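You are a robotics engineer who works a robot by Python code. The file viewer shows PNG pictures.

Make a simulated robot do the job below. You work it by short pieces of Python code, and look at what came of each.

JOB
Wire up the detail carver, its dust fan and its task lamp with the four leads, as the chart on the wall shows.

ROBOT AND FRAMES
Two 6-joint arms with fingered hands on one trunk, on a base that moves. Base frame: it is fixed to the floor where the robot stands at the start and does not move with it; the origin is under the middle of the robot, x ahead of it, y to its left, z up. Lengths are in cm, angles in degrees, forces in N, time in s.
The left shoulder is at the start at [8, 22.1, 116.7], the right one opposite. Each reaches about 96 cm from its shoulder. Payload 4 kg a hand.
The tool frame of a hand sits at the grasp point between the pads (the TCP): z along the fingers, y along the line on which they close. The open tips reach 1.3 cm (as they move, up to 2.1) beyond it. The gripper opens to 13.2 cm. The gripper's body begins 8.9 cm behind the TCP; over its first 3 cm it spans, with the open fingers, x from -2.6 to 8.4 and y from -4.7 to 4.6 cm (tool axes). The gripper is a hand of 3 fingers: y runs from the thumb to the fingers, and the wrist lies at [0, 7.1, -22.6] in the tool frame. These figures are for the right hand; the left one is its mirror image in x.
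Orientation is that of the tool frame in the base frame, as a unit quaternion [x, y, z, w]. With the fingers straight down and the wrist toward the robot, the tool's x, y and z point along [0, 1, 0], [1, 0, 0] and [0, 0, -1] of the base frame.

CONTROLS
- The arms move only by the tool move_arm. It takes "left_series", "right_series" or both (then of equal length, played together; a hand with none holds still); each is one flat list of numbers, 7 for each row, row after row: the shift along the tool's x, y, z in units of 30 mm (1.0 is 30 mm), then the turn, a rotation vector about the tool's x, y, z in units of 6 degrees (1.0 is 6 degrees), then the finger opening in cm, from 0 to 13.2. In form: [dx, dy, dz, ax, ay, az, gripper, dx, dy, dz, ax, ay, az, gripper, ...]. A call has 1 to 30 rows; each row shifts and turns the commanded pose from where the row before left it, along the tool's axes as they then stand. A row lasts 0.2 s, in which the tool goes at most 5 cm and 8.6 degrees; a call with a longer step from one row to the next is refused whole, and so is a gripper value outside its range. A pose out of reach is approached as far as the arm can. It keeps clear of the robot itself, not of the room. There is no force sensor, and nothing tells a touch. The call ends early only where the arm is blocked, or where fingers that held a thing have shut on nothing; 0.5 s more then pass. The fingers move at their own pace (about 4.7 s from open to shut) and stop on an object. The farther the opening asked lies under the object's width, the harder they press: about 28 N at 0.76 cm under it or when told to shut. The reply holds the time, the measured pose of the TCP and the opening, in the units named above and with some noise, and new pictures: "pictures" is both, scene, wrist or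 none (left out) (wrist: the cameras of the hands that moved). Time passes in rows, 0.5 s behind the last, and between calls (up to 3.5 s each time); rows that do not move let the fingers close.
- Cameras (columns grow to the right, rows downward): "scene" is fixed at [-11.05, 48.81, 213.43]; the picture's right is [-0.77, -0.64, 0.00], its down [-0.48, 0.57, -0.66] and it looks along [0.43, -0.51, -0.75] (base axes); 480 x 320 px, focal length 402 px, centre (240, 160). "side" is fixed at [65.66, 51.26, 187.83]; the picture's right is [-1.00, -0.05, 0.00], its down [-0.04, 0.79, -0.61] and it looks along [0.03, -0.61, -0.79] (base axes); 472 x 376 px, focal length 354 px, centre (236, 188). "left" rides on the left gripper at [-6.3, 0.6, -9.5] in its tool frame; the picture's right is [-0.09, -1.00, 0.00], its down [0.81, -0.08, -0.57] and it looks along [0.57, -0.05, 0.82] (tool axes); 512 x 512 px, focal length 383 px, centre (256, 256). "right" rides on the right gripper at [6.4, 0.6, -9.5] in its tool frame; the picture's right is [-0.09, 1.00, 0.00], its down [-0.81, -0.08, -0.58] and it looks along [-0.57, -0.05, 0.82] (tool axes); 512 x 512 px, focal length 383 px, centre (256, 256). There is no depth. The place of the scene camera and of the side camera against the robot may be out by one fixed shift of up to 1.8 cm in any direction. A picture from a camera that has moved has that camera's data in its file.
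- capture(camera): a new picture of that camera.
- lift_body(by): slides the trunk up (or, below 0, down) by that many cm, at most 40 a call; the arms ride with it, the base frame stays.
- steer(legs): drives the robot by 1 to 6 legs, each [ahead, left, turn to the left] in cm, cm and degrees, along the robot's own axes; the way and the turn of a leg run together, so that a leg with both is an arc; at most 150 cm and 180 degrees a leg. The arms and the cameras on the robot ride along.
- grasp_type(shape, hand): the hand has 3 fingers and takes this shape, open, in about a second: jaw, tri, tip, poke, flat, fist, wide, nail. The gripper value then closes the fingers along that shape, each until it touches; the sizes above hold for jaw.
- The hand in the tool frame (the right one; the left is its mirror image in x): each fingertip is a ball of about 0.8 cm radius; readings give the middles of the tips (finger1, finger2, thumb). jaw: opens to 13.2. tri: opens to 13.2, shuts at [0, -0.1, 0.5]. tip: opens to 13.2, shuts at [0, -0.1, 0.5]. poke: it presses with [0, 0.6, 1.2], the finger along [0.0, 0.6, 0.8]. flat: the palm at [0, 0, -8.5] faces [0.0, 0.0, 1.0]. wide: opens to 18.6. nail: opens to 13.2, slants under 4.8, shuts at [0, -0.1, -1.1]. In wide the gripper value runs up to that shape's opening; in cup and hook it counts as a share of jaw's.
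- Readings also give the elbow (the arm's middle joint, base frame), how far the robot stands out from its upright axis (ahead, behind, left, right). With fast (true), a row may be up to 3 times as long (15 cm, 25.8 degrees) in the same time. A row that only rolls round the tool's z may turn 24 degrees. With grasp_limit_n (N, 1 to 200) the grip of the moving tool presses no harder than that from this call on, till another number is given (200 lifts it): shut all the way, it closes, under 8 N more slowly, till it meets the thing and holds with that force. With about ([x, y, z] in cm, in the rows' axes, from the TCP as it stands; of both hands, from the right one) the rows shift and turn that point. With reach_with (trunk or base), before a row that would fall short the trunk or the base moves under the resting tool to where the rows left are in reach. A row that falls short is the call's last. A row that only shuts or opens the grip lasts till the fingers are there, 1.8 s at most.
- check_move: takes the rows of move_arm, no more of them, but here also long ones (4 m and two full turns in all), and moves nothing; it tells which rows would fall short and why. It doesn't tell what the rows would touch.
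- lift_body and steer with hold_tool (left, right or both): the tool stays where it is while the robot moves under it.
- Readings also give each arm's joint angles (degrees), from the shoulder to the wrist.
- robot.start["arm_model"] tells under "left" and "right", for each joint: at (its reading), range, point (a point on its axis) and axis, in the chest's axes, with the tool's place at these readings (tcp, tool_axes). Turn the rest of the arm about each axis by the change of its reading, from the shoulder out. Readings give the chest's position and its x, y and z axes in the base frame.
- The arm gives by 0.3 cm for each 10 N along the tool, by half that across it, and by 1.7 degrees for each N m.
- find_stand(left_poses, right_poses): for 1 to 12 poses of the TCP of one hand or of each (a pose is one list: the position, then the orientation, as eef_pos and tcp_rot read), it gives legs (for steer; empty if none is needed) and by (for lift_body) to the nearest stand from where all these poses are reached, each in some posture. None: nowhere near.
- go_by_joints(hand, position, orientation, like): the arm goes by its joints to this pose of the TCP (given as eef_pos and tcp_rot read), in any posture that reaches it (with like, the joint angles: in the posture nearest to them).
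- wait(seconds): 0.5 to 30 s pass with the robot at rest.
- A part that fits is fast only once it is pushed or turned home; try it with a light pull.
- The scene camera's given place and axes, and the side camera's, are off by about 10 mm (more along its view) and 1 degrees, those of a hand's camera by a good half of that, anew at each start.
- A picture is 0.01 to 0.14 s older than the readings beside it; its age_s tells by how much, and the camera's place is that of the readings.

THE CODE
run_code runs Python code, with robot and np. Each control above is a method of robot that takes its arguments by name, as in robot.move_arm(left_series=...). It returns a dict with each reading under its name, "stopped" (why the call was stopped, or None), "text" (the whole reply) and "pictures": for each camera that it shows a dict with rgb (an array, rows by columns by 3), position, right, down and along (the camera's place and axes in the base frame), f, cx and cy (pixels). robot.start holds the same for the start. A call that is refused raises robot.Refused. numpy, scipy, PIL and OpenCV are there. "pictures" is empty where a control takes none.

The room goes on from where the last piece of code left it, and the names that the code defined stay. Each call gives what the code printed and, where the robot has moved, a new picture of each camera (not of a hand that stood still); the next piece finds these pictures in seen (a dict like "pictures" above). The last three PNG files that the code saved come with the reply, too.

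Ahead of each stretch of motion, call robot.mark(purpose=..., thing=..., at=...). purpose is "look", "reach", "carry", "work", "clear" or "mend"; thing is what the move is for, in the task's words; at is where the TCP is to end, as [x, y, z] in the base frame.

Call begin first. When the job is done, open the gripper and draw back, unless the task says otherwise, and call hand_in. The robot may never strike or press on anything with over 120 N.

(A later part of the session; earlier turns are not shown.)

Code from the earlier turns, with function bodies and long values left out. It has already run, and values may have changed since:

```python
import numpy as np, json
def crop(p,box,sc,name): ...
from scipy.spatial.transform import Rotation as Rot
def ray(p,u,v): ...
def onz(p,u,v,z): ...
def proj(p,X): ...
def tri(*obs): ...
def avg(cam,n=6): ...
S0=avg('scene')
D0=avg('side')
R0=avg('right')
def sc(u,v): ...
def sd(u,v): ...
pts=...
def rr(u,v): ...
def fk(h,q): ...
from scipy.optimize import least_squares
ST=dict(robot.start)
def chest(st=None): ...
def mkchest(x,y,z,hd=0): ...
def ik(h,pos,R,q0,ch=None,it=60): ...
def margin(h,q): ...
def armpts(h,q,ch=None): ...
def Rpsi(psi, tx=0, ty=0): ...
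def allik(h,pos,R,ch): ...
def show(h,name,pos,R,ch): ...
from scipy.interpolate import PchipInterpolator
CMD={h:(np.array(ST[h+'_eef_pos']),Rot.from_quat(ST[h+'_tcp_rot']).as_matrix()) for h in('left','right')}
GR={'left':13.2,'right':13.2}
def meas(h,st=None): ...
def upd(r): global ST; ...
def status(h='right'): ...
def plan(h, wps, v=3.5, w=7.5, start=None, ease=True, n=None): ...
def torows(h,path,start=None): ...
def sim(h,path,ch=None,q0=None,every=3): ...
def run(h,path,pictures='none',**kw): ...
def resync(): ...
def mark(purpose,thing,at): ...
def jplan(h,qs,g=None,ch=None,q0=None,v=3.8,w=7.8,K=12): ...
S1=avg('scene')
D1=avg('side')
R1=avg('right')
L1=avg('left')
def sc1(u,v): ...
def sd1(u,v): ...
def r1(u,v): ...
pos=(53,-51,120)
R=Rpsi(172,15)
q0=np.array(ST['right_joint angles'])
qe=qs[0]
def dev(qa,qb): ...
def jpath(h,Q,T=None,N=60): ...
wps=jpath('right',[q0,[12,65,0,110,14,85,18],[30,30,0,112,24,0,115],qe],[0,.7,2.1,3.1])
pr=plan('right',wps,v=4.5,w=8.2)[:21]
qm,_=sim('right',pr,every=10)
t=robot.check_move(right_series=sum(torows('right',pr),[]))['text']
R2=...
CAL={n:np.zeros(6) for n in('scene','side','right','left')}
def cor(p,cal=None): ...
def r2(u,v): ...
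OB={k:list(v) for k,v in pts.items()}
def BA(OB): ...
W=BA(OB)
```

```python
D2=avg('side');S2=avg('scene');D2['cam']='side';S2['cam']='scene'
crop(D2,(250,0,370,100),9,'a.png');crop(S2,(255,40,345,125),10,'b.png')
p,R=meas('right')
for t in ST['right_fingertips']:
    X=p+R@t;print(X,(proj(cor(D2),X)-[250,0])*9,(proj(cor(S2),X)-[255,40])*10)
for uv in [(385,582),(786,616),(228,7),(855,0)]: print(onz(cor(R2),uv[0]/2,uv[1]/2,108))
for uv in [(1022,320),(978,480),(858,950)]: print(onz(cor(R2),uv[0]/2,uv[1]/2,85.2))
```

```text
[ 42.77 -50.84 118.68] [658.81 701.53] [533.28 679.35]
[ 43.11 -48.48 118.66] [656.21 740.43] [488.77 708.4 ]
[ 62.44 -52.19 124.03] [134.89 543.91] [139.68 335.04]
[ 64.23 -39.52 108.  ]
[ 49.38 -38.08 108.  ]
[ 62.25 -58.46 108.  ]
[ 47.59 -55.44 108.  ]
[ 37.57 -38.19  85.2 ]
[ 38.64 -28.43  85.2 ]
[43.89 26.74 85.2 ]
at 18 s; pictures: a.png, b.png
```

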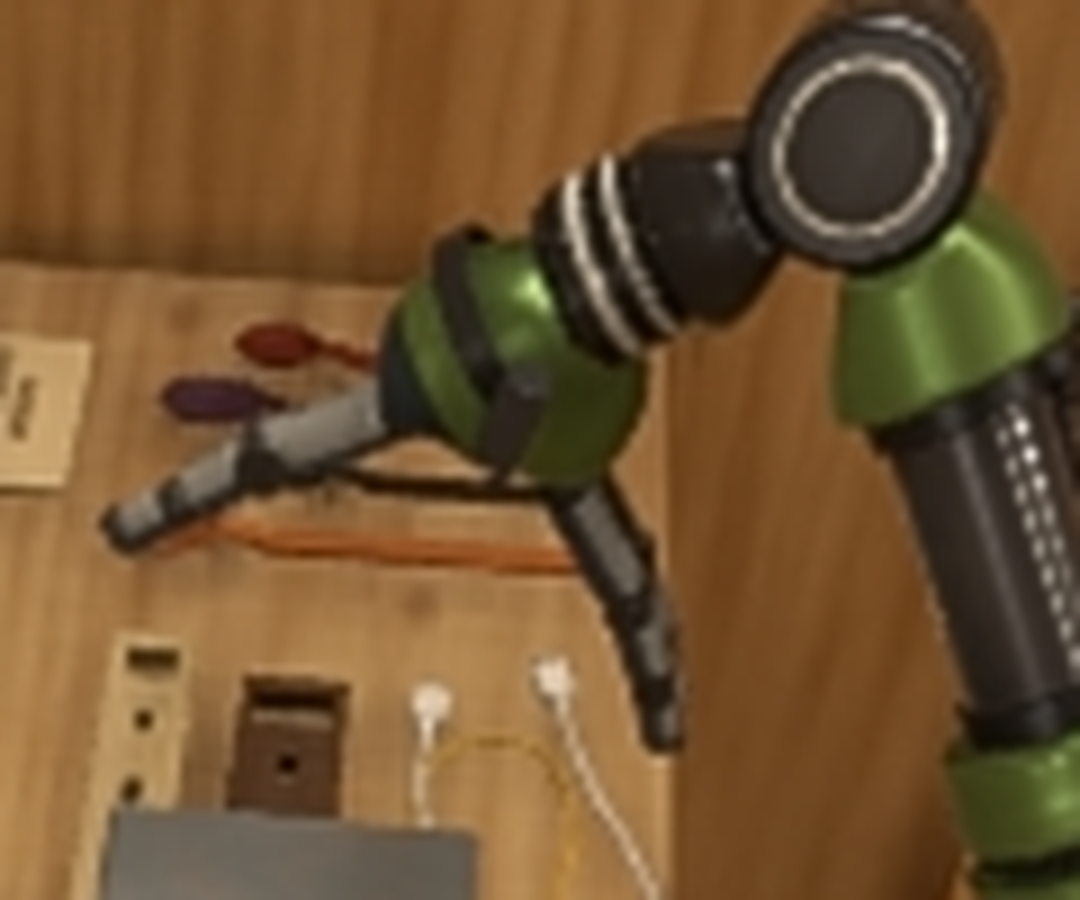

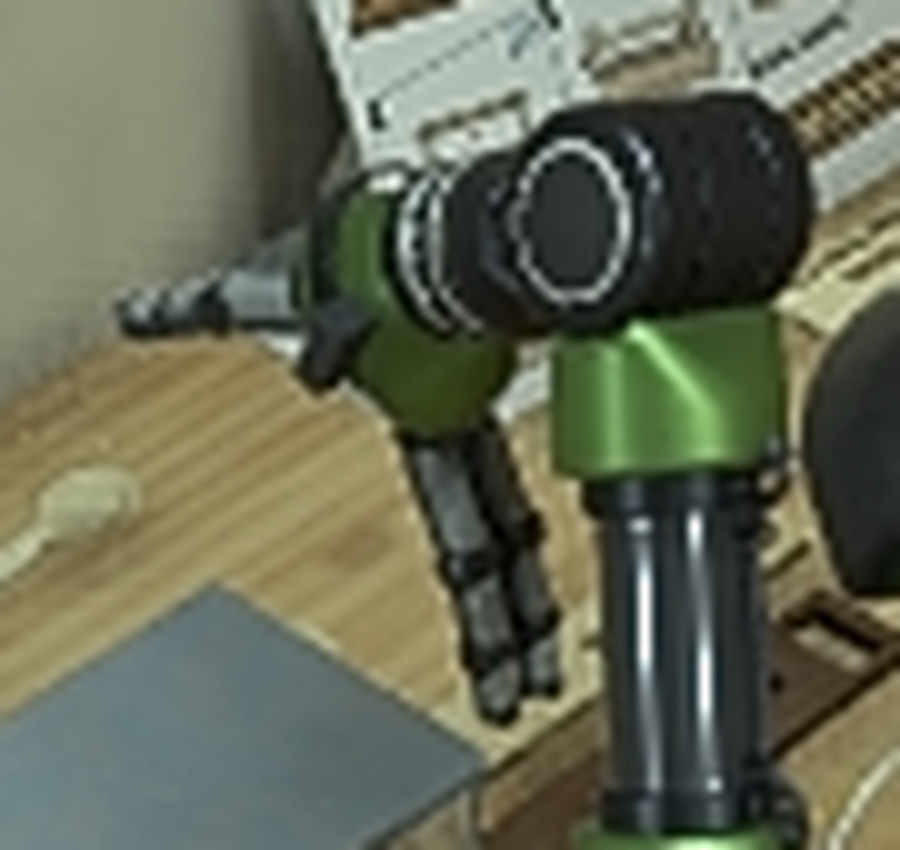

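```python
Rf=Rpsi(174.1);pf=np.array([55.85,-48.25,106.6])
pr=plan('right',[(pf+[0,0,4],Rf),(pf,Rf)],v=2.5);sim('right',pr)
mark('reach','dust fan',pf)
run('right',pr)
def snap(cam='right',n=4):
    p=avg(cam,n);p['cam']=cam
    if cam in('left','right'): p['tcp']=meas(cam);p['cmd']=CMD[cam]
    return p
R3=snap();crop(R3,(0,0,512,512),2,'a.png');D3=snap('side');crop(D3,(230,30,350,180),7,'b.png')
```

```text
0 [ 53.6 -50.5 119. ] [ 38.  25.   0. 118.  24. -94. 162.] e 0.0 m 10 elb [ 23. -34. 114.] wr [ 42. -49. 139.]
3 [ 55.7 -48.4 112.4] [ 33.  25.   0. 108.  17. -93. 161.] e 0.0 m 11 elb [ 24. -33. 114.] wr [ 48. -47. 135.]
6 [ 55.8 -48.2 106.6] [ 32.  22.   0. 102.  16. -87. 159.] e 0.0 m 13 elb [ 23. -31. 113.] wr [ 49. -48. 129.]
right t 20.3 pos [ 55.82 -48.23 106.68] err [-0.03  0.02  0.08] rot err [-0.07  0.25  0.06] grip 18.46 q [32.0, 21.9, 0.0, 102.4, 16.4, -87.6, 158.6] chest [0.35, -0.13, 146.73] base [-0.11, -0.01, 0.1] 
  tips [[1.2, 10.19, -1.26], [-1.28, 10.24, -1.27], [0.01, -10.22, -1.37]]
at 20 s; pictures: scene, right, side, a.png, b.png
```

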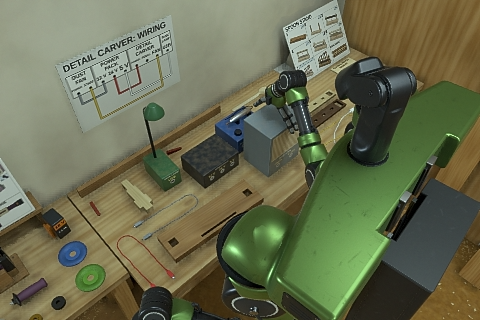

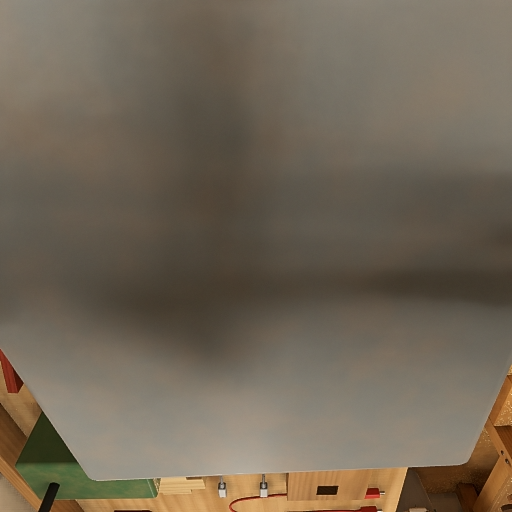

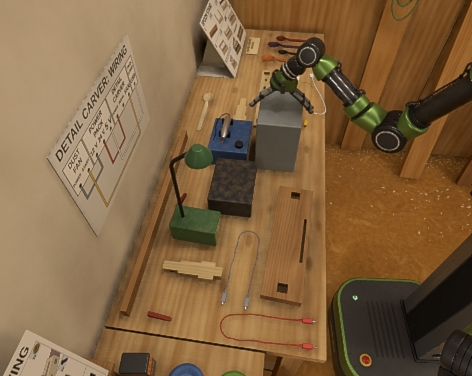

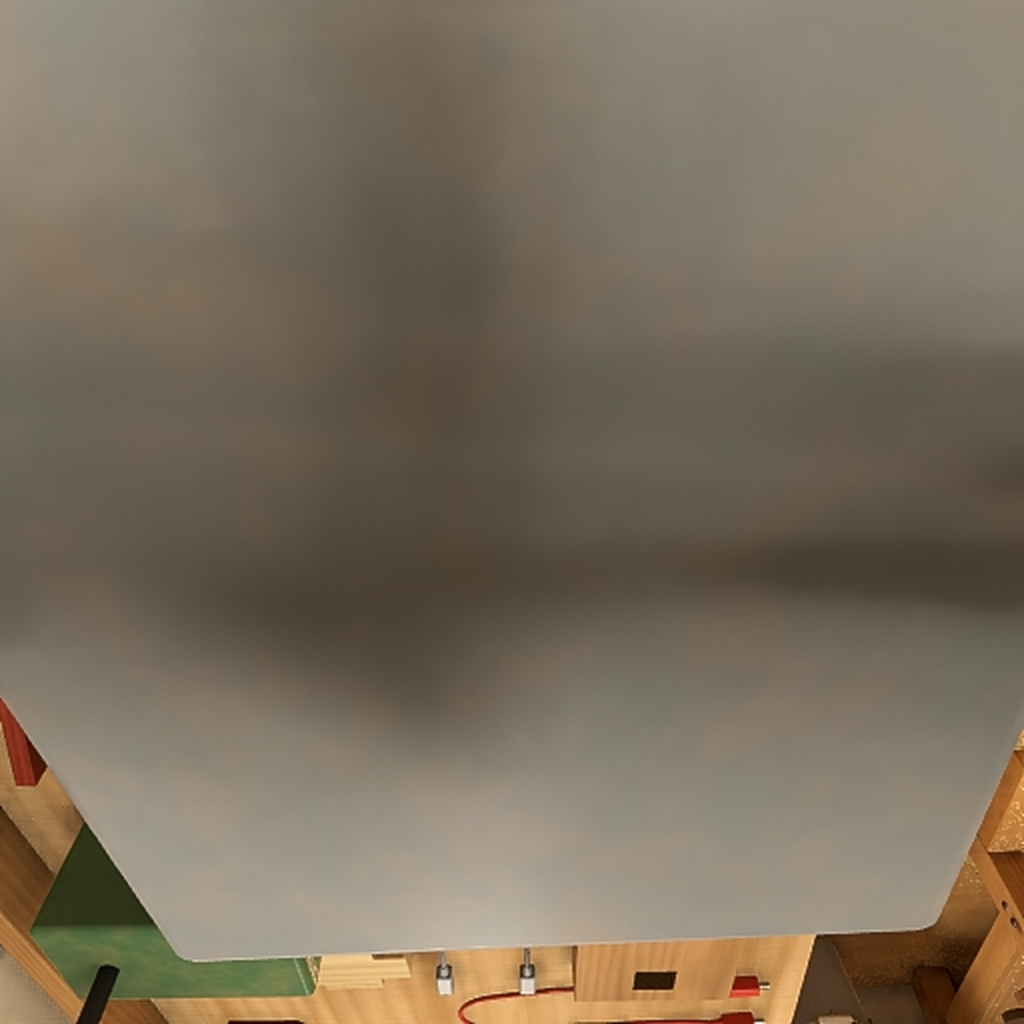

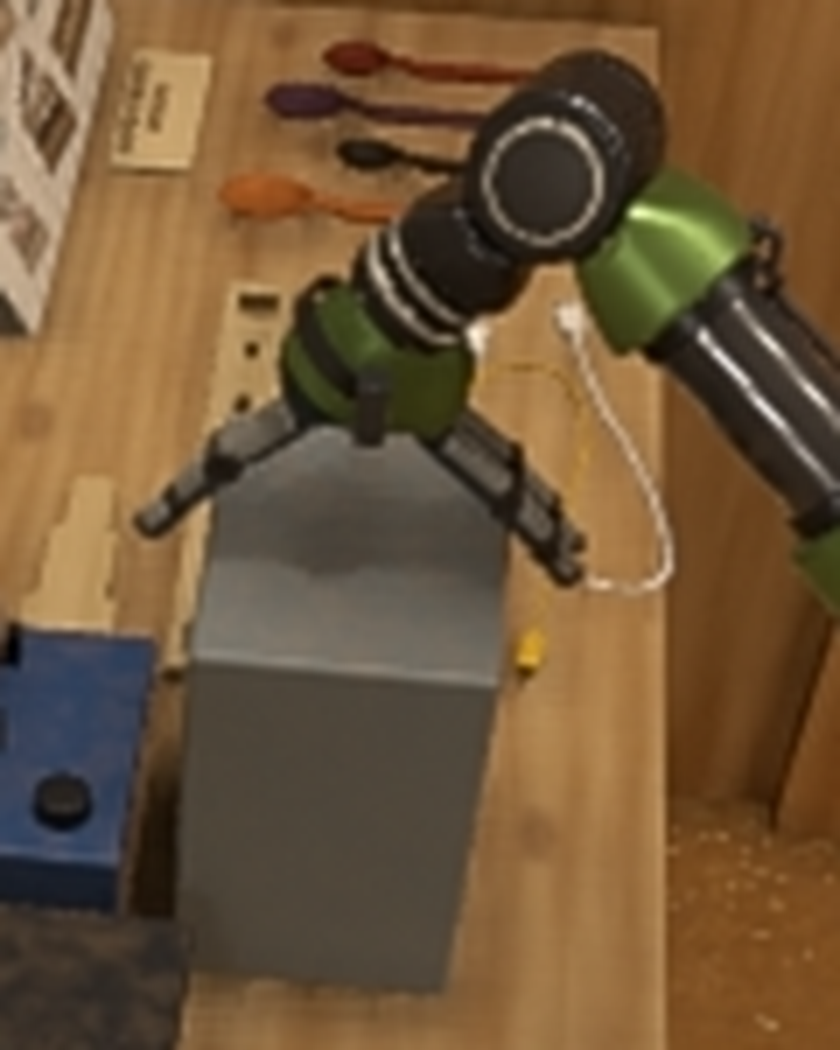

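```python
def r3(u,v): return (R3,u/2,v/2)
OB['fan_BLtop'].append(r3(181,961));OB['fan_FLtop'].append(r3(935,927))
OB['grey1'].append(r3(445,980));OB['grey2'].append(r3(528,978));OB['red1'].append(r3(745,987));OB['lamp_FLtop'].append(r3(303,997))
W=BA(OB)
for k in('fan_BLtop','fan_FLtop','fan_BRtop','fan_FRtop','fan_FLb','grey1','grey2','red1','y1'): print(k,W[k])
```

```text
{'scene': array([ 0.13, -0.33, -2.29,  0.28, -0.88, -0.34]), 'side': array([-0.46, -0.89, -0.93, -0.1 , -0.49,  0.55]), 'right': array([ 0.04, -0.27,  1.07,  0.14,  0.07, -0.64]), 'left': array([-0.64,  0.54,  0.64,  0.09,  1.11, -1.33])} 0.9782840825832085
fan_BLtop [ 64.18 -39.46 107.73]
fan_FLtop [ 49.52 -38.05 107.71]
fan_BRtop [ 62.15 -58.13 107.89]
fan_FRtop [ 47.57 -56.84 107.57]
fan_FLb [ 49.55 -38.08  85.19]
grey1 [72.9  12.25 85.07]
grey2 [66.09 13.42 85.01]
red1 [48.45 18.07 85.06]
y1 [ 42.91 -65.47  85.51]
at 20 s; pictures: none, as the robot has not moved
```

```python
pf=np.array([55.85,-48.25,106.4])
run('right',[(pf,Rf,17),(pf,Rf,12),(pf,Rf,12),(pf,Rf,12)])
R4=snap();D4=snap('side');crop(D4,(230,30,350,180),7,'b.png')
```

```text
right t 21.7 pos [ 55.86 -48.18 106.72] err [0.01 0.07 0.32] rot err [-0.09 -0.24  0.06] grip 15.3 q [32.0, 21.8, 0.0, 102.4, 16.5, -87.1, 158.6] chest [0.2, -0.07, 146.64] base [-0.11, -0.01, 0.1] 
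  tips [[1.17, 8.56, -0.18], [-1.16, 8.57, -0.19], [0.04, -8.64, -0.25]]
at 22 s; pictures: scene, right, side, b.png
```

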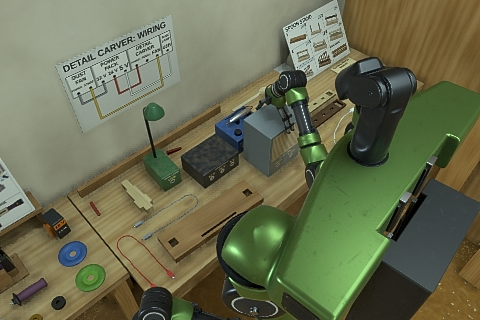

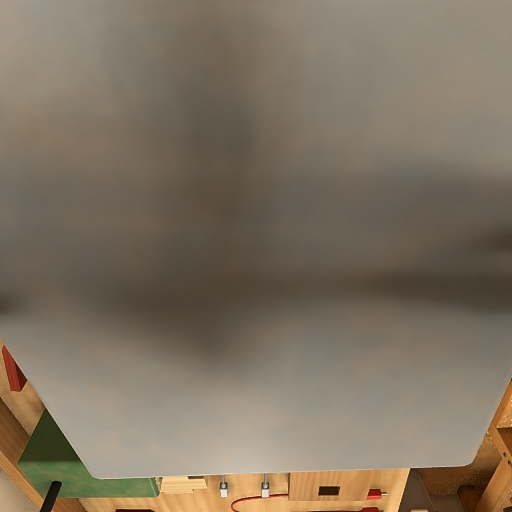

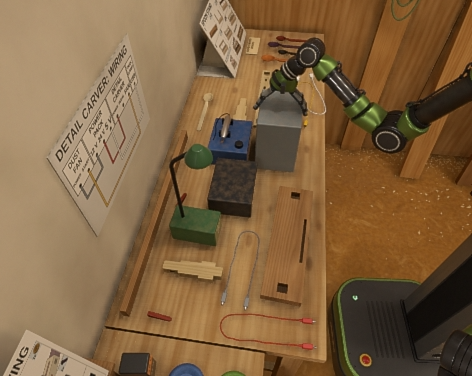

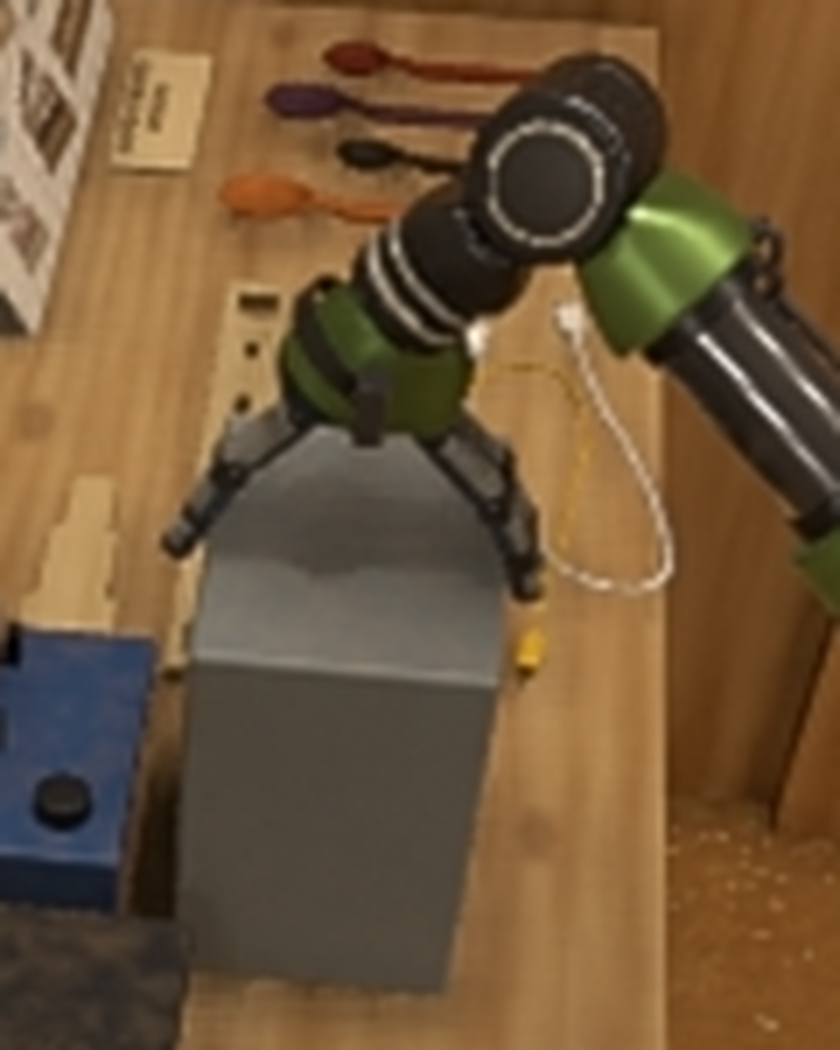

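```python
uf=np.array([np.cos(np.radians(-5.9)),np.sin(np.radians(-5.9)),0]);Z=np.array([0,0,1.])
mark('carry','dust fan, out from in front of the carver sockets',pf-13*uf)
run('right',[(pf+.4*Z,Rf,12),(pf+.8*Z,Rf,12),(pf+1.2*Z-.3*uf,Rf,12),(pf+1.4*Z-1*uf,Rf,12),(pf+1.4*Z-2*uf,Rf,12)])
R5=snap();D5=snap('side');crop(D5,(230,30,350,180),7,'b.png')
```

```text
right t 23.3 pos [ 54.24 -48.07 108.13] err [ 0.38 -0.03  0.33] rot err [-0.18 -0.32  0.15] grip 15.17 q [33.0, 20.7, 0.0, 106.9, 17.3, -90.3, 158.7] chest [0.35, -0.11, 146.65] base [-0.1, -0.01, 0.1] 
  tips [[1.16, 7.67, 0.23], [-1.23, 7.75, 0.17], [0.02, -8.9, -0.4]]
at 23 s; pictures: scene, right, side, b.png
```

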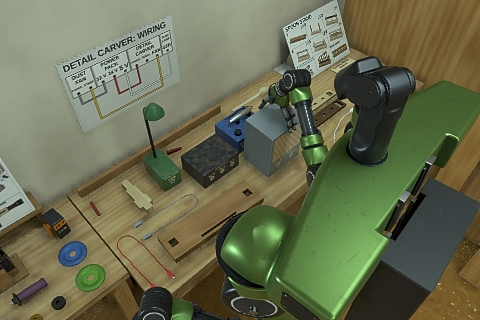

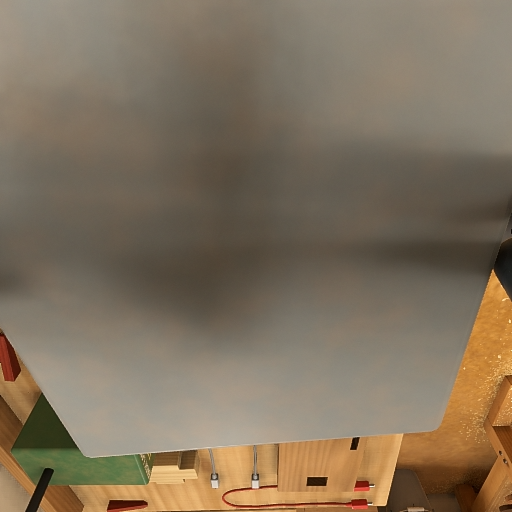

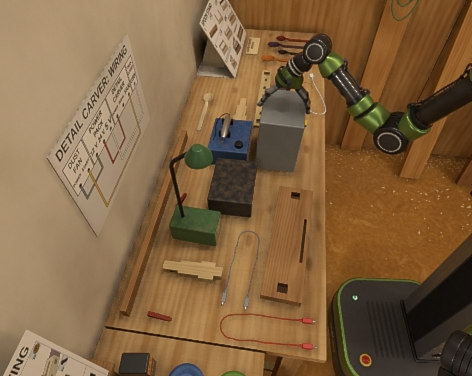

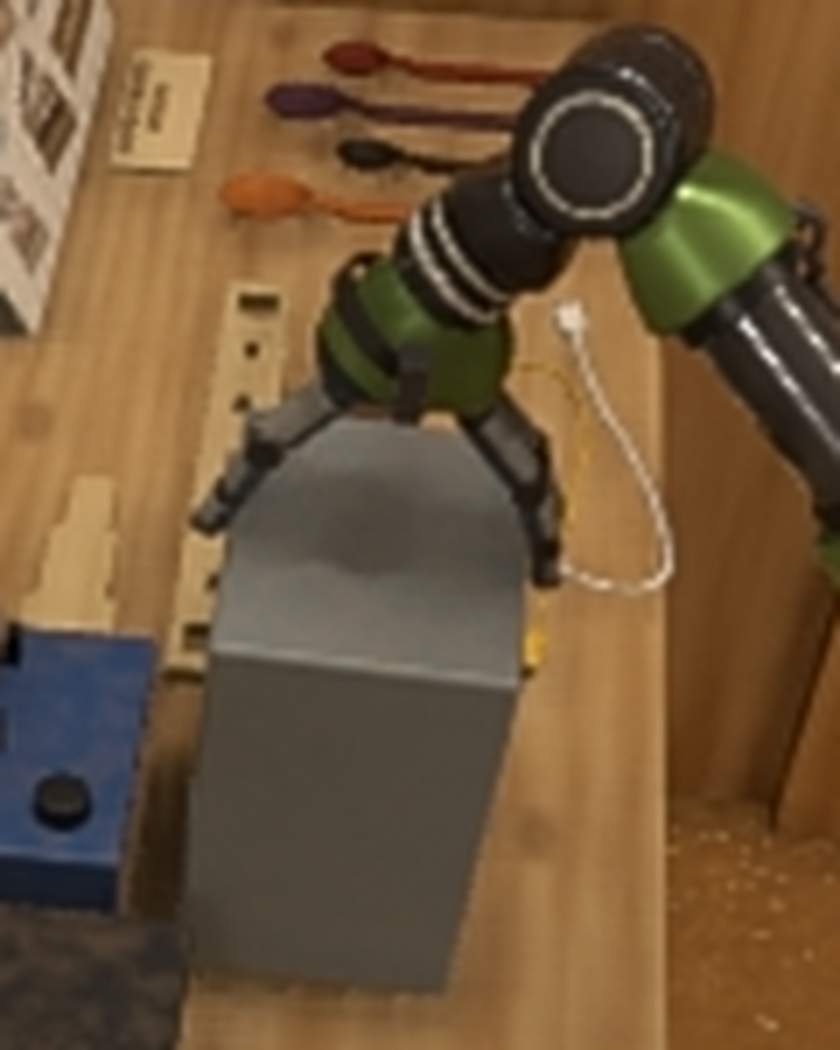

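```python
mark('mend','dust fan, settle it upright',pf+.8*Z)
run('right',[(pf+1.2*Z-1.2*uf,Rf,12),(pf+.9*Z-.5*uf,Rf,12),(pf+.7*Z,Rf,12),(pf+.7*Z,Rf,17.5)])
mark('clear','dust fan',pf+7*Z)
run('right',plan('right',[(pf+7*Z,Rf,17.5)],v=3))
ch=mkchest(8,-28,146.7)
vf=np.cross(Z,uf);cf=np.array([55.85,-48.1,91.2])
def Rside(h,tilt,roll):
    s=1 if h=='right' else -1
    return Rpsi(-5.9+90*s,-tilt)@Rot.from_euler('z',roll,degrees=True).as_matrix()
print(Rside('right',60,0),Rside('left',60,0))
for d in(0,13):
    for roll in(-130,-115,0):
        show('right',f'{d} {roll}',cf-10.8*vf-d*uf,Rside('right',50,roll),ch)
    show('left',f'{d}',cf+10.8*vf-d*uf,Rside('left',60,0),ch)
```

```text
right t 25.2 pos [ 55.95 -48.2  107.19] err [0.1  0.05 0.09] rot err [0.02 0.32 0.06] grip 17.51 q [31.9, 22.4, 0.0, 102.4, 16.3, -88.1, 158.9] chest [0.36, -0.06, 146.61] base [-0.1, -0.01, 0.1] 
  tips [[1.16, 9.6, -0.99], [-1.13, 9.58, -0.92], [-0.03, -9.62, -1.07]]
right t 26.8 pos [ 55.83 -48.24 113.4 ] err [-0.02  0.01  0.  ] rot err [0.01 0.16 0.06] grip 17.53 q [32.1, 27.5, 0.0, 106.5, 16.6, -96.9, 161.3] chest [0.35, -0.07, 146.61] base [-0.11, -0.01, 0.1] 
  tips [[1.16, 9.6, -0.99], [-1.13, 9.58, -0.92], [-0.03, -9.62, -1.07]]
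[[-0.99  0.05  0.09]
 [ 0.1   0.5   0.86]
 [ 0.    0.87 -0.5 ]] [[ 0.99 -0.05 -0.09]
 [-0.1  -0.5  -0.86]
 [ 0.    0.87 -0.5 ]]
right 0 -130 
    [ 42.   7.   0.  76.  79. -95. 119.] m 20 elbow [ 22. -56. 110.] wrist [ 47. -78. 102.]
    [  42.    7.    0.   76. -101.   95.  -61.] m 20 elbow [ 22. -56. 110.] wrist [ 47. -78. 102.]
right 0 -115 
    [ 42.   5.   0.  81.  73. -88. 133.] m 27 elbow [ 21. -55. 110.] wrist [ 46. -77. 103.]
    [  42.    5.    0.   81. -107.   88.  -47.] m 27 elbow [ 21. -55. 110.] wrist [ 46. -77. 103.]
right 0 0 
    [  30.    7.    0.   91.    9. -102. -112.] m 13 elbow [ 24. -54. 110.] wrist [ 53. -72. 111.]
    [  30.    7.    0.   91. -171.  102.   68.] m -7 elbow [ 24. -54. 110.] wrist [ 53. -72. 111.]
left 0 
    [-20.  11.   0.  82.  19. -88. -76.] m 27 elbow [ 26. -10. 111.] wrist [ 59. -21. 109.]
    [ -20.   11.    0.   82. -161.   88.  104.] m 3 elbow [ 26. -10. 111.] wrist [ 59. -21. 109.]
right 13 -130 
    [  56.   -8.    0.   92.   77. -109.  118.] m 6 elbow [ 15. -49. 109.] wrist [ 34. -77. 102.]
    [  56.   -8.    0.   92. -103.  109.  -62.] m 6 elbow [ 15. -49. 109.] wrist [ 34. -77. 102.]
right 13 -115 
    [  56.  -10.    0.   97.   72. -101.  129.] m 14 elbow [ 15. -48. 109.] wrist [ 33. -76. 103.]
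    [  56.  -10.    0.   97. -108.  101.  -51.] m 14 elbow [ 15. -48. 109.] wrist [ 33. -76. 103.]
right 13 0 
    [  39.  -10.    0.  110.    9. -105. -122.] m 10 elbow [ 14. -48. 109.] wrist [ 40. -70. 111.]
    [  39.  -10.    0.  110. -171.  105.   58.] m -7 elbow [ 14. -48. 109.] wrist [ 40. -70. 111.]
left 13 
    [-26.  -8.   0. 104.  19. -89. -70.] m 26 elbow [ 15.  -5. 109.] wrist [ 46. -20. 109.]
    [ -26.   -8.    0.  104. -161.   89.  110.] m 3 elbow [ 15.  -5. 109.] wrist [ 46. -20. 109.]
at 27 s; pictures: scene, right, side
```

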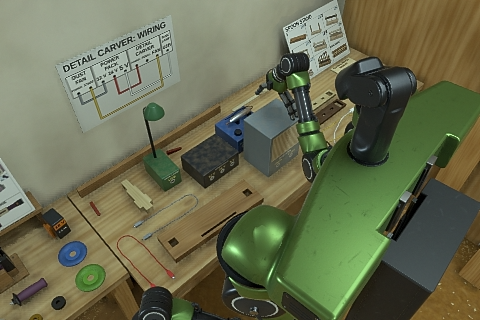

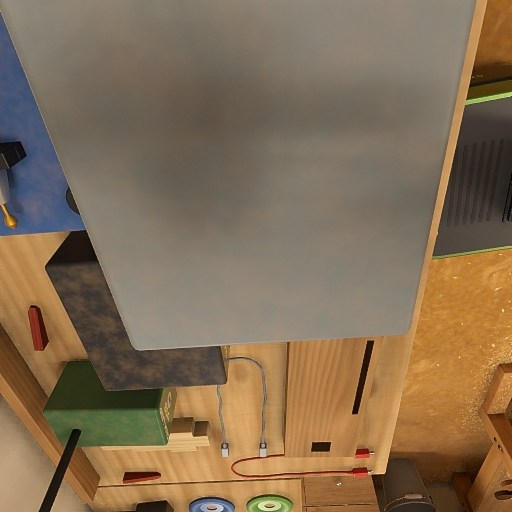

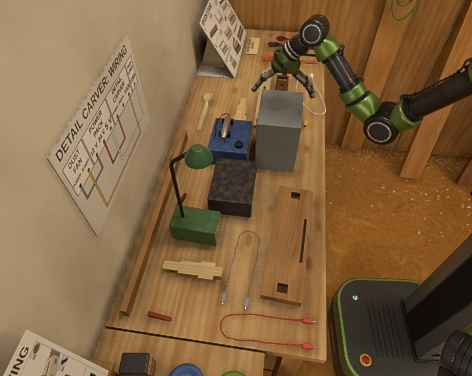

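```python
R6=snap()
mark('reach','dust fan, both sides',cf-10.8*vf)
r=upd(robot.steer(legs=[[8,-28,0]]));resync();status();status('left')
R7=snap();L7=snap('left');crop(L7,(0,0,512,512),2,'a.png');print({k:v for k,v in r['pictures']['scene'].items() if k!='rgb'})
```

```text
right t 29.6 pos [ 63.57 -76.08 113.66] err [0. 0. 0.] rot err [0. 0. 0.] grip 17.53 q [32.1, 27.5, 0.0, 106.4, 16.5, -96.8, 161.3] chest [8.35, -27.64, 146.72] base [7.96, -27.7, -0.2] 
  tips [[1.16, 9.6, -0.99], [-1.13, 9.58, -0.92], [-0.03, -9.62, -1.07]]
left t 29.6 pos [ 42.17  14.24 101.26] err [0. 0. 0.] rot err [0. 0. 0.] grip 13.21 q [32.1, -19.5, 0.0, 137.4, -28.1, -83.9, -116.0] chest [8.35, -27.64, 146.72] base [7.96, -27.7, -0.2] 
  tips [[-1.2, 7.44, 0.55], [1.24, 7.4, 0.5], [-0.01, -7.44, 0.33]]
{'position': array([-11.05,  48.81, 213.43]), 'right': array([-0.77, -0.64,  0.  ]), 'down': array([-0.48,  0.57, -0.66]), 'along': array([ 0.43, -0.51, -0.75]), 'f': 402.4, 'cx': 240.0, 'cy': 160.0, 'age_s': 0.048}
at 30 s; pictures: scene, right, left, side, a.png
```

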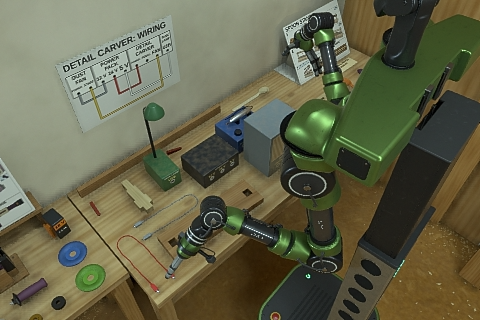

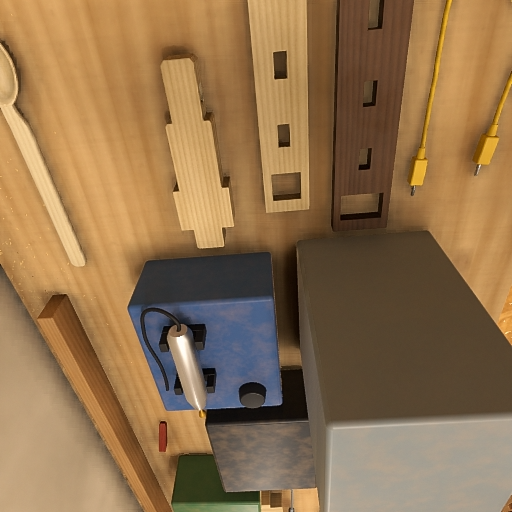

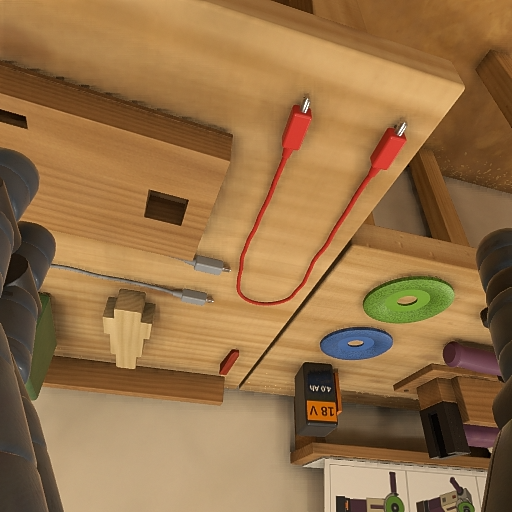

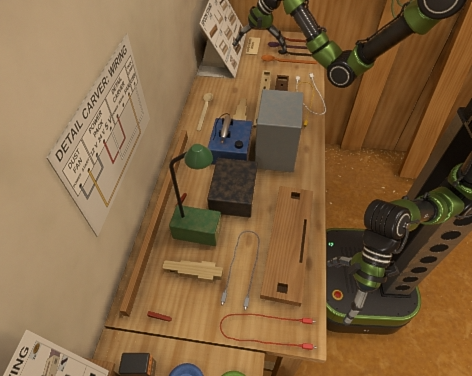

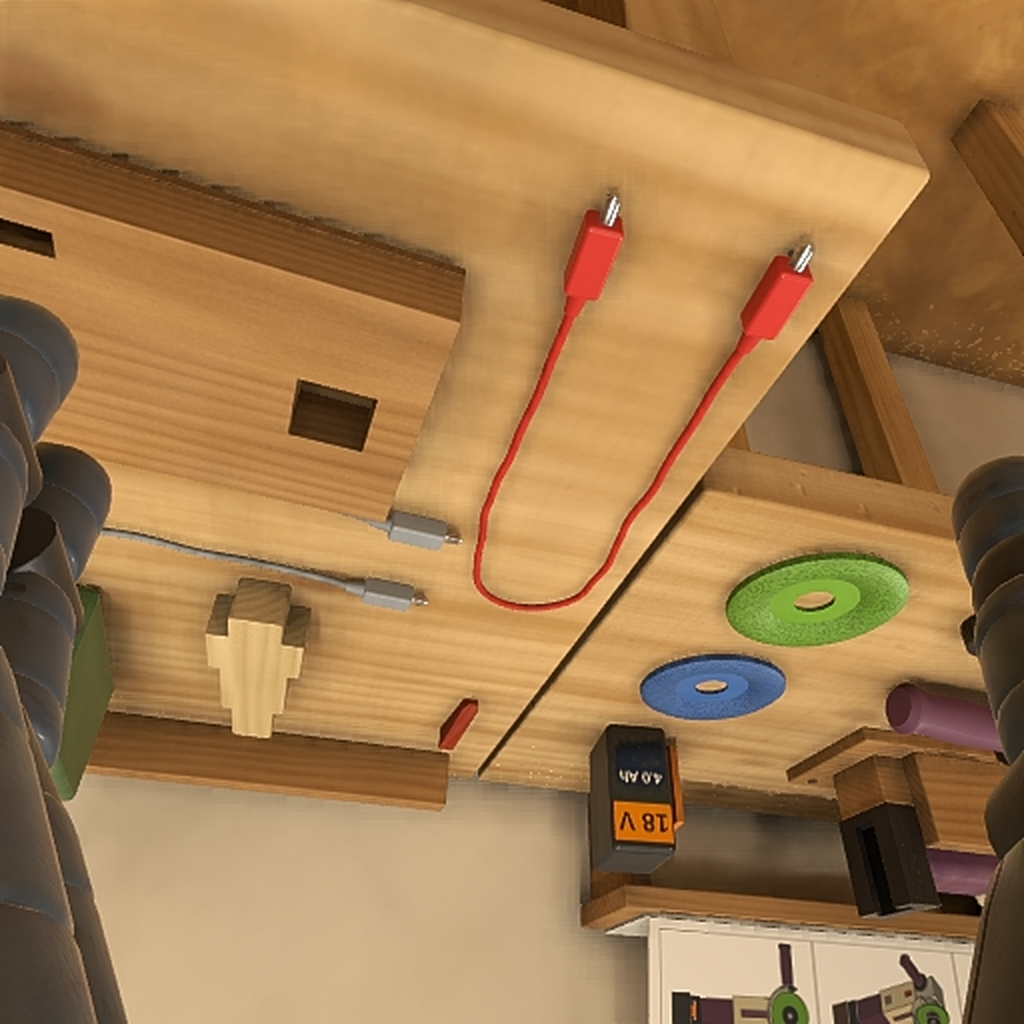

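```python
def l7(u,v): return (L7,u/2,v/2)
OB['red1'].append(l7(594,256));OB['red2'].append(l7(777,297));OB['grey1'].append(l7(389,594));OB['grey2'].append(l7(417,530))
OB['bluedisc'].append(l7(712,686));OB['greendisc'].append(l7(815,601));OB['wedge'].append(l7(459,724));OB['board2'].append(l7(461,323));OB['board1'].append(l7(386,522));OB['nb'].append(l7(703,488))
OB['benchcorner']=OB['benchcorner'][:3]+[l7(929,177)]
OB['y1'].append((R7,486,150));OB['y2'].append((R7,418,171));OB['fan_FRb'].append((R7,429,230.5));OB['wedge2']+=[(R7,163,436),(R6,38,328)]
OB['grey1'].append((R6,225,450));OB['grey2'].append((R6,264,450));OB['red1'].append((R6,362.5,454));OB['red2'].append((R6,360,472));OB['wedge'].append((R6,141,477))
for k in ['fan_BLtop','fan_FLtop']: OB[k]=OB[k][:3]
W=BA(OB)
for k,v in W.items(): print(k,v)
crop(L7,(270,85,420,185),8,'a.png');crop(R7,(395,120,512,210),9,'b.png')
```

```text
{'scene': array([ 0.21, -0.05, -0.69,  0.44, -0.85, -0.33]), 'side': array([ 0.02, -1.06,  0.33, -0.02, -0.58,  0.63]), 'right': array([ 0.19,  0.1 ,  0.96,  0.4 ,  0.03, -0.67]), 'left': array([-0.19, -0.06,  0.2 , -0.16, -0.15, -0.51])} 0.8326154233472133
red1 [48.43 17.45 85.45]
red2 [48.92 24.31 85.3 ]
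grey1 [72.62 11.68 85.44]
grey2 [65.83 12.8  85.46]
white1 [ 44.48 -97.29  85.44]
white2 [ 37.71 -99.77  85.55]
benchcorner [44.05 27.2  84.71]
pack_FLtop [ 65.2  -16.97  93.39]
pack_BLtop [ 79.67 -18.26  93.32]
pack_FLbot [ 65.36 -17.02  85.82]
lamp_FLtop [76.34 -5.54 93.54]
lamp_FLbot [76.56 -5.66 85.34]
lamp_FRtop [ 75.03 -13.4   93.15]
blue_BLtop [ 81.73 -40.96  93.71]
blue_FLtop [ 67.07 -39.65  93.89]
knob [ 70.38 -43.17  94.85]
fan_BLtop [ 63.96 -39.36 107.98]
fan_BRtop [ 62.03 -57.97 108.07]
shade [ 78.75  -9.68 126.84]
board1 [61.75 11.39 88.08]
board2 [50.26 13.3  87.77]
board3 [ 43.43 -27.08  87.96]
board4 [ 55.1  -29.01  88.05]
nb [60.5  26.22 84.66]
fan_FLtop [ 49.37 -37.89 107.88]
fan_FRtop [ 47.58 -56.69 107.88]
fan_FLb [ 49.51 -38.14  85.55]
fan_FRb [ 47.59 -56.59  85.48]
y1 [ 42.91 -65.18  85.91]
y2 [ 49.25 -64.2   85.86]
bluedisc [80.8  34.66 85.09]
greendisc [68.38 35.93 85.08]
wedge [90.75 17.97 85.65]
wedge2 [ 90.01 -23.02  85.78]
at 30 s; pictures: a.png, b.png
```

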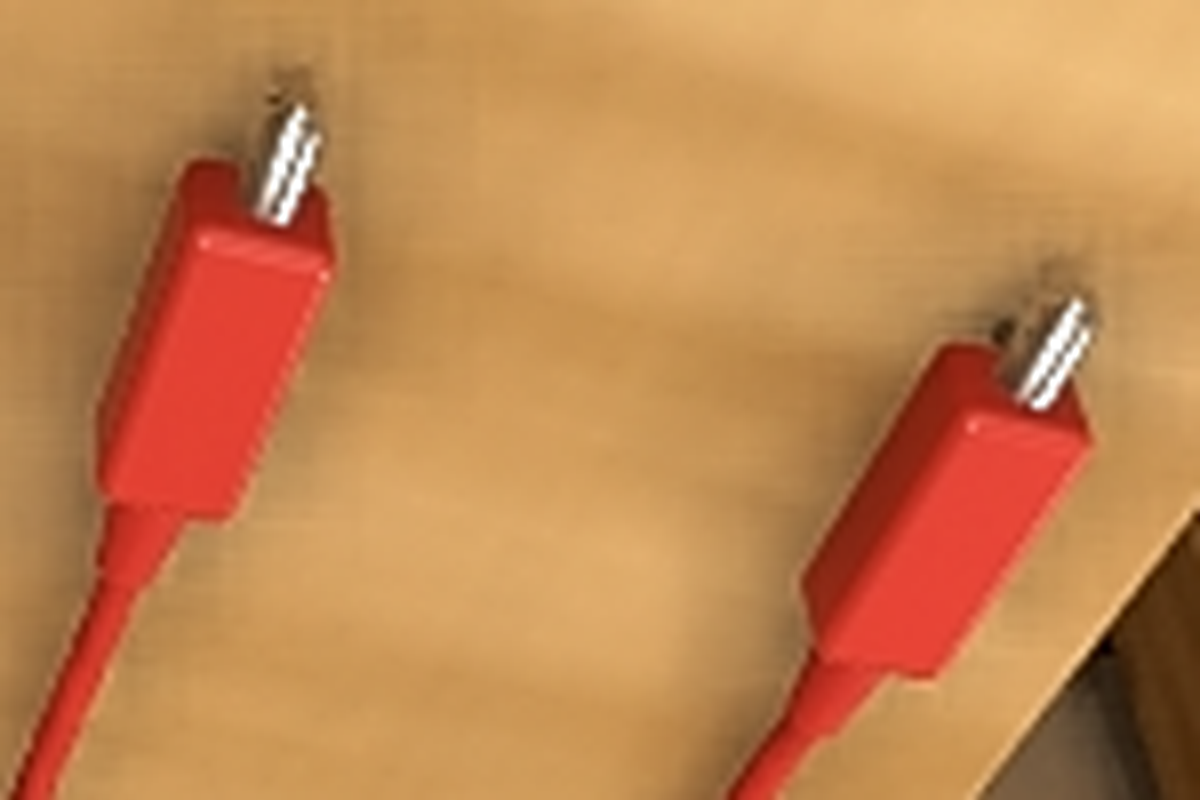

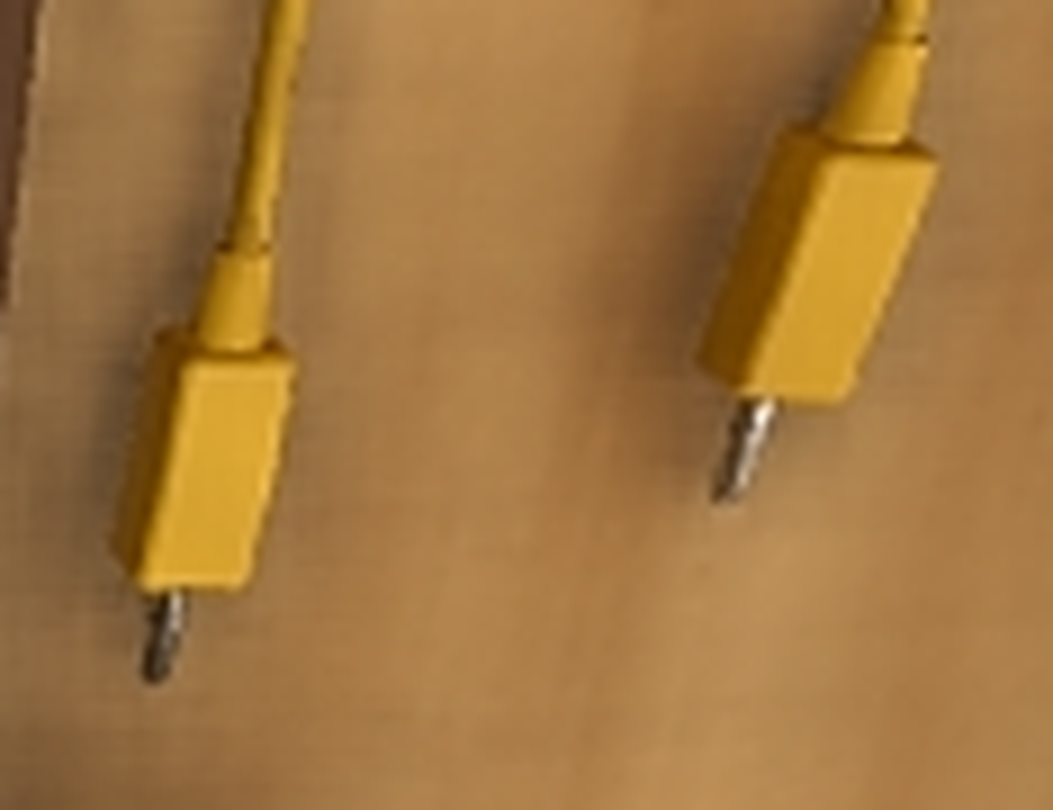

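```python
for uv in [(195,232),(335,265),(233,523),(110,500)]: print(onz(cor(L7),270+uv[0]/8,85+uv[1]/8,86.0))
print(onz(cor(L7),270+300/8,85+98/8,85.4),onz(cor(L7),270+120/8,85+585/8,85.4))
for uv in [(183,358),(296,358),(247,590),(138,590)]: print(onz(cor(R7),395+uv[0]/9,120+uv[1]/9,86.2))
print(onz(cor(R7),395+155/9,120+680/9,85.6),onz(cor(R7),395+245/9,120+247/9,85.6))
def run2(pl,pr,**kw):
    assert len(pl)==len(pr)<=30
    r=upd(robot.move_arm(left_series=sum(torows('left',pl),[]),right_series=sum(torows('right',pr),[]),**kw))
    for h,p in(('left',pl),('right',pr)):
        CMD[h]=(p[-1][0],p[-1][1]);GR[h]=p[-1][2];status(h)
    if r['stopped']: resync();return False
    return True
def plan2(wl,wr,**kw):
    n=max(len(plan('left',wl,**kw)),len(plan('right',wr,**kw)))
    return plan('left',wl,n=n,**kw),plan('right',wr,n=n,**kw)
cf=np.array([55.8,-48.05,92.0])
RR_=Rside('right',55,-90);RR_=Rot.from_euler('z',-5.5,degrees=True).as_matrix()@RR_
RL_=Rside('left',60,0)
tipsR=np.array([[1.2,3.3,.5],[-1.2,3.3,.5],[0,-3.4,.4]])@RR_.T;tipsL=np.array([[1.2,1.55,.5],[-1.2,1.55,.5],[0,-1.65,.4]])@RL_.T
B=np.c_[uf,vf,Z];print(tipsR@B,tipsL@B)
```

```text
[47.1  16.91 86.  ]
[47.17 18.09 86.  ]
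[49.79 17.96 86.  ]
[49.76 16.85 86.  ]
[46.16 17.54 85.4 ] [51.11 17.27 85.4 ]
[ 49.68 -65.59  86.2 ]
[ 48.48 -65.36  86.2 ]
[ 48.86 -62.67  86.2 ]
[ 50.06 -62.9   86.2 ]
[ 49.63 -61.39  85.6 ] [ 48.87 -66.47  85.6 ]
[[-3.31  0.04 -1.27]
 [-3.18  1.41  0.7 ]
 [ 3.42  0.   -0.23]] [[ 1.2  -1.21  1.09]
 [-1.2  -1.21  1.09]
 [-0.    0.48 -1.63]]
at 30 s; pictures: none, as the robot has not moved
```

```python
RR_=Rot.from_euler('z',6.5,degrees=True).as_matrix()@Rside('right',55,-90)
tipsR=np.array([[1.2,3.3,.5],[-1.2,3.3,.5],[0,-3.4,.4]])@RR_.T;print(tipsR@B)
pR=cf-(9.5+.8+.72)*vf-.25*Z;pL=cf+(9.5+.8+1.21)*vf-1.1*Z
mark('reach','dust fan, both sides',pR)
upd(robot.grasp_type(shape='nail',hand='right'));GR['right']=13.2
pl,pr=plan2([(pL+12*vf+5*Z-2*uf,Rside('left',48,0),4),(pL+.8*vf,RL_,1.5)],[(pR-8*vf+6*Z,RR_,6),(pR-.8*vf,RR_,5)],v=2.4)
print(len(pl));a=sim('left',pl)[1];b=sim('right',pr)[1]
t=robot.check_move(left_series=sum(torows('left',pl),[]),right_series=sum(torows('right',pr),[]))['text'];print(t)
if min(a,b)>1 and 'every row' in t: run2(pl,pr)
R8=snap();L8=snap('left')
```

```text
[[-3.25 -0.65 -1.27]
 [-3.4   0.72  0.7 ]
 [ 3.34  0.71 -0.23]]
24
0 [ 42.8  13.1 101.3] [  30.  -18.    0.  137.  -28.  -87. -115.] e 0.0 m 10 elb [  9. -10. 110.] wr [ 37.   6. 123.]
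3 [ 46.4   6.5 101. ] [  19.  -13.    0.  134.  -27.  -99. -110.] e 0.0 m 13 elb [ 11.  -7. 109.] wr [ 41.   3. 124.]
6 [ 49.4  -0.1 100.4] [  11.   -8.    0.  130.  -22. -107. -105.] e 0.0 m 8 elb [ 15.  -6. 109.] wr [ 45.  -0. 124.]
9 [52.  -6.7 99.5] [   4.   -3.    0.  123.  -15. -111.  -99.] e 0.0 m 4 elb [ 18.  -6. 109.] wr [ 49.  -3. 123.]
12 [ 54.1 -13.2  98.3] [  -1.    1.    0.  116.   -7. -112.  -93.] e 0.0 m 3 elb [ 20.  -6. 109.] wr [ 53.  -7. 121.]
15 [ 55.5 -19.7  97. ] [  -6.    4.    0.  107.    2. -110.  -87.] e 0.0 m 5 elb [ 23.  -6. 110.] wr [ 56. -10. 118.]
18 [ 56.4 -26.2  95.4] [ -10.    7.    0.   98.   10. -104.  -83.] e 0.0 m 11 elb [ 24.  -7. 110.] wr [ 58. -14. 115.]
21 [ 57.  -32.6  92.6] [-16.   9.   0.  88.  16. -94. -78.] e 0.0 m 21 elb [ 25.  -8. 110.] wr [ 59. -18. 111.]
23 [ 57.1 -35.8  90.9] [-18.  11.   0.  82.  20. -88. -77.] e 0.0 m 27 elb [ 26.  -9. 110.] wr [ 59. -20. 108.]
0 [ 63.  -75.9 113.1] [ 33.  27.   0. 106.  18. -97. 162.] e 0.0 m 10 elb [ 33. -61. 115.] wr [ 56. -76. 136.]
3 [ 60.  -74.8 109.8] [ 38.  23.   0. 106.  29. -98. 163.] e 0.0 m 9 elb [ 30. -61. 114.] wr [ 53. -79. 132.]
6 [ 57.5 -73.3 106.7] [ 42.  19.   0. 103.  39. -98. 163.] e 0.0 m 9 elb [ 28. -61. 112.] wr [ 50. -82. 128.]
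9 [ 55.6 -71.5 103.7] [ 46.  16.   0.  99.  48. -97. 163.] e 0.0 m 9 elb [ 26. -60. 112.] wr [ 48. -84. 123.]
12 [ 54.3 -69.4 100.8] [ 48.  15.   0.  92.  56. -97. 162.] e 0.0 m 10 elb [ 25. -60. 111.] wr [ 47. -85. 117.]
15 [ 53.9 -67.2  98.1] [ 49.  14.   0.  83.  63. -96. 159.] e 0.0 m 13 elb [ 24. -60. 111.] wr [ 47. -85. 111.]
18 [ 53.9 -64.7  95.4] [ 47.  12.   0.  81.  64. -93. 157.] e 0.0 m 15 elb [ 24. -58. 111.] wr [ 47. -83. 108.]
21 [ 54.2 -61.5  92.9] [ 44.   9.   0.  81.  64. -89. 156.] e 0.0 m 16 elb [ 23. -56. 110.] wr [ 47. -80. 106.]
23 [ 54.6 -59.8  91.8] [ 42.   8.   0.  80.  64. -86. 155.] e 0.01 m 17 elb [ 22. -56. 110.] wr [ 48. -78. 105.]
every row is in reach
left fingertips at the last pose, as now bent (base frame): [[55.4, -39.8, 97.1], [57.8, -40.1, 97.1], [57.4, -32.4, 84.2]]
right fingertips at the last pose, as now bent (base frame): [[47.1, -60.3, 90.2], [47.1, -59.0, 92.2], [62.2, -59.6, 91.3]]
left t 36.4 pos [ 57.2  -35.98  91.02] err [ 0.13 -0.17  0.12] rot err [ 0.44 -0.32  0.11] grip 1.53 q [-18.5, 10.2, 0.0, 83.1, 19.2, -88.3, -76.9] chest [8.33, -27.81, 146.6] base [7.96, -27.7, -0.2] 
  tips [[-1.18, 1.48, 0.57], [1.2, 1.46, 0.48], [0.08, -1.69, 0.44]]
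right t 36.4 pos [ 54.52 -59.96  91.49] err [-0.06 -0.15 -0.26] rot err [-0.2  -0.08  0.09] grip 4.98 q [41.9, 7.3, 0.0, 80.1, 64.0, -86.2, 154.4] chest [8.33, -27.81, 146.6] base [7.96, -27.7, -0.2] 
  tips [[1.24, 3.22, -0.93], [-1.15, 3.42, -0.88], [0.05, -3.39, -1.08]]
at 36 s; pictures: scene, right, left, side
```

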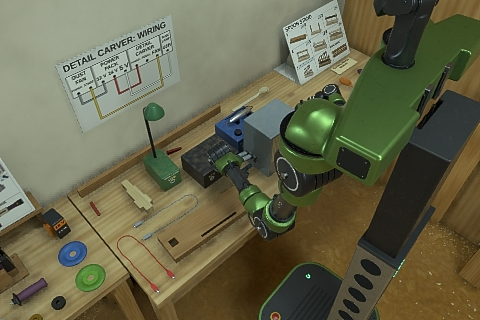

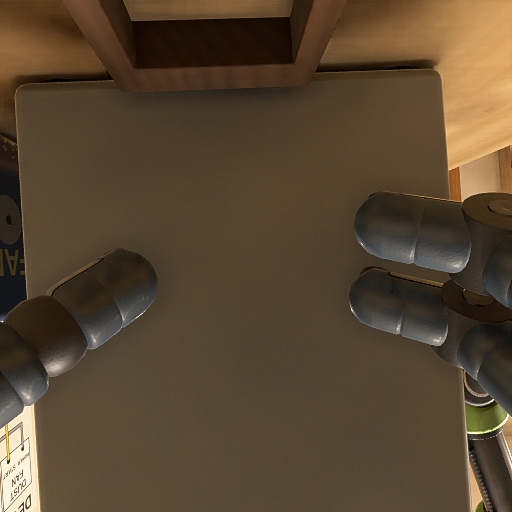

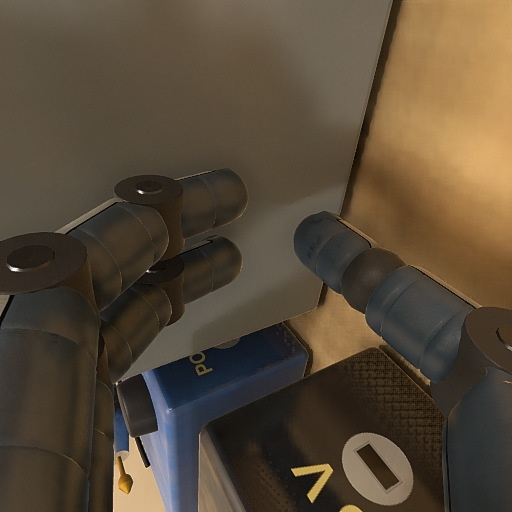

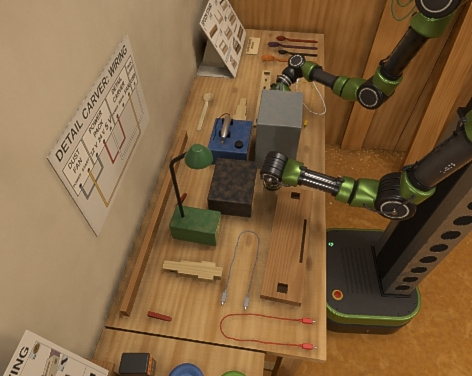

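```python
def tips(h):
    p,R=meas(h);return p+np.array(ST[h+'_fingertips'])@R.T
gR=-(((tips('right')-cf)@vf).max()+.8+9.45);gL=((tips('left')-cf)@vf).min()-.8-9.45;print(gR,gL)
pR=CMD['right'][0]+(gR+.55)*vf-.5*Z;pL=CMD['left'][0]-(gL+.55)*vf
mark('reach','dust fan, both sides',pR)
pl,pr=plan2([(pL,)],[(pR,)],v=.6);run2(pl,pr)
print((tips('right')-cf)@B,(tips('left')-cf)@B)
R9=snap();L9=snap('left')
```

```text
2.1767653203815307 0.655908242046042
left t 38.2 pos [ 56.93 -36.95  91.07] err [-0.01  0.05  0.17] rot err [ 0.12 -0.36  0.01] grip 1.57 q [-19.4, 10.1, 0.0, 83.1, 19.2, -88.0, -76.0] chest [8.28, -28.06, 146.71] base [7.96, -27.72, -0.2] 
  tips [[-1.1, 1.23, 0.3], [1.24, 1.27, 0.37], [0.08, -1.69, 0.44]]
right t 38.2 pos [ 54.91 -58.14  91.23] err [ 0.04 -1.04 -0.02] rot err [-0.27 -0.36 -0.61] grip 4.82 q [39.6, 5.3, 0.0, 82.2, 64.1, -83.3, 155.5] chest [8.28, -28.06, 146.71] base [7.96, -27.72, -0.2] 
  tips [[1.24, 3.22, -0.93], [-1.2, 3.4, -0.99], [0.03, -3.32, -1.2]]
[[ -2.9  -11.93  -1.27]
 [ -3.23 -10.59   0.76]
 [  3.55 -10.78  -0.08]] [[-1.12 10.28 -0.02]
 [ 1.22 10.2  -0.01]
 [ 0.07 11.63 -2.61]]
at 38 s; pictures: scene, right, left, side
```

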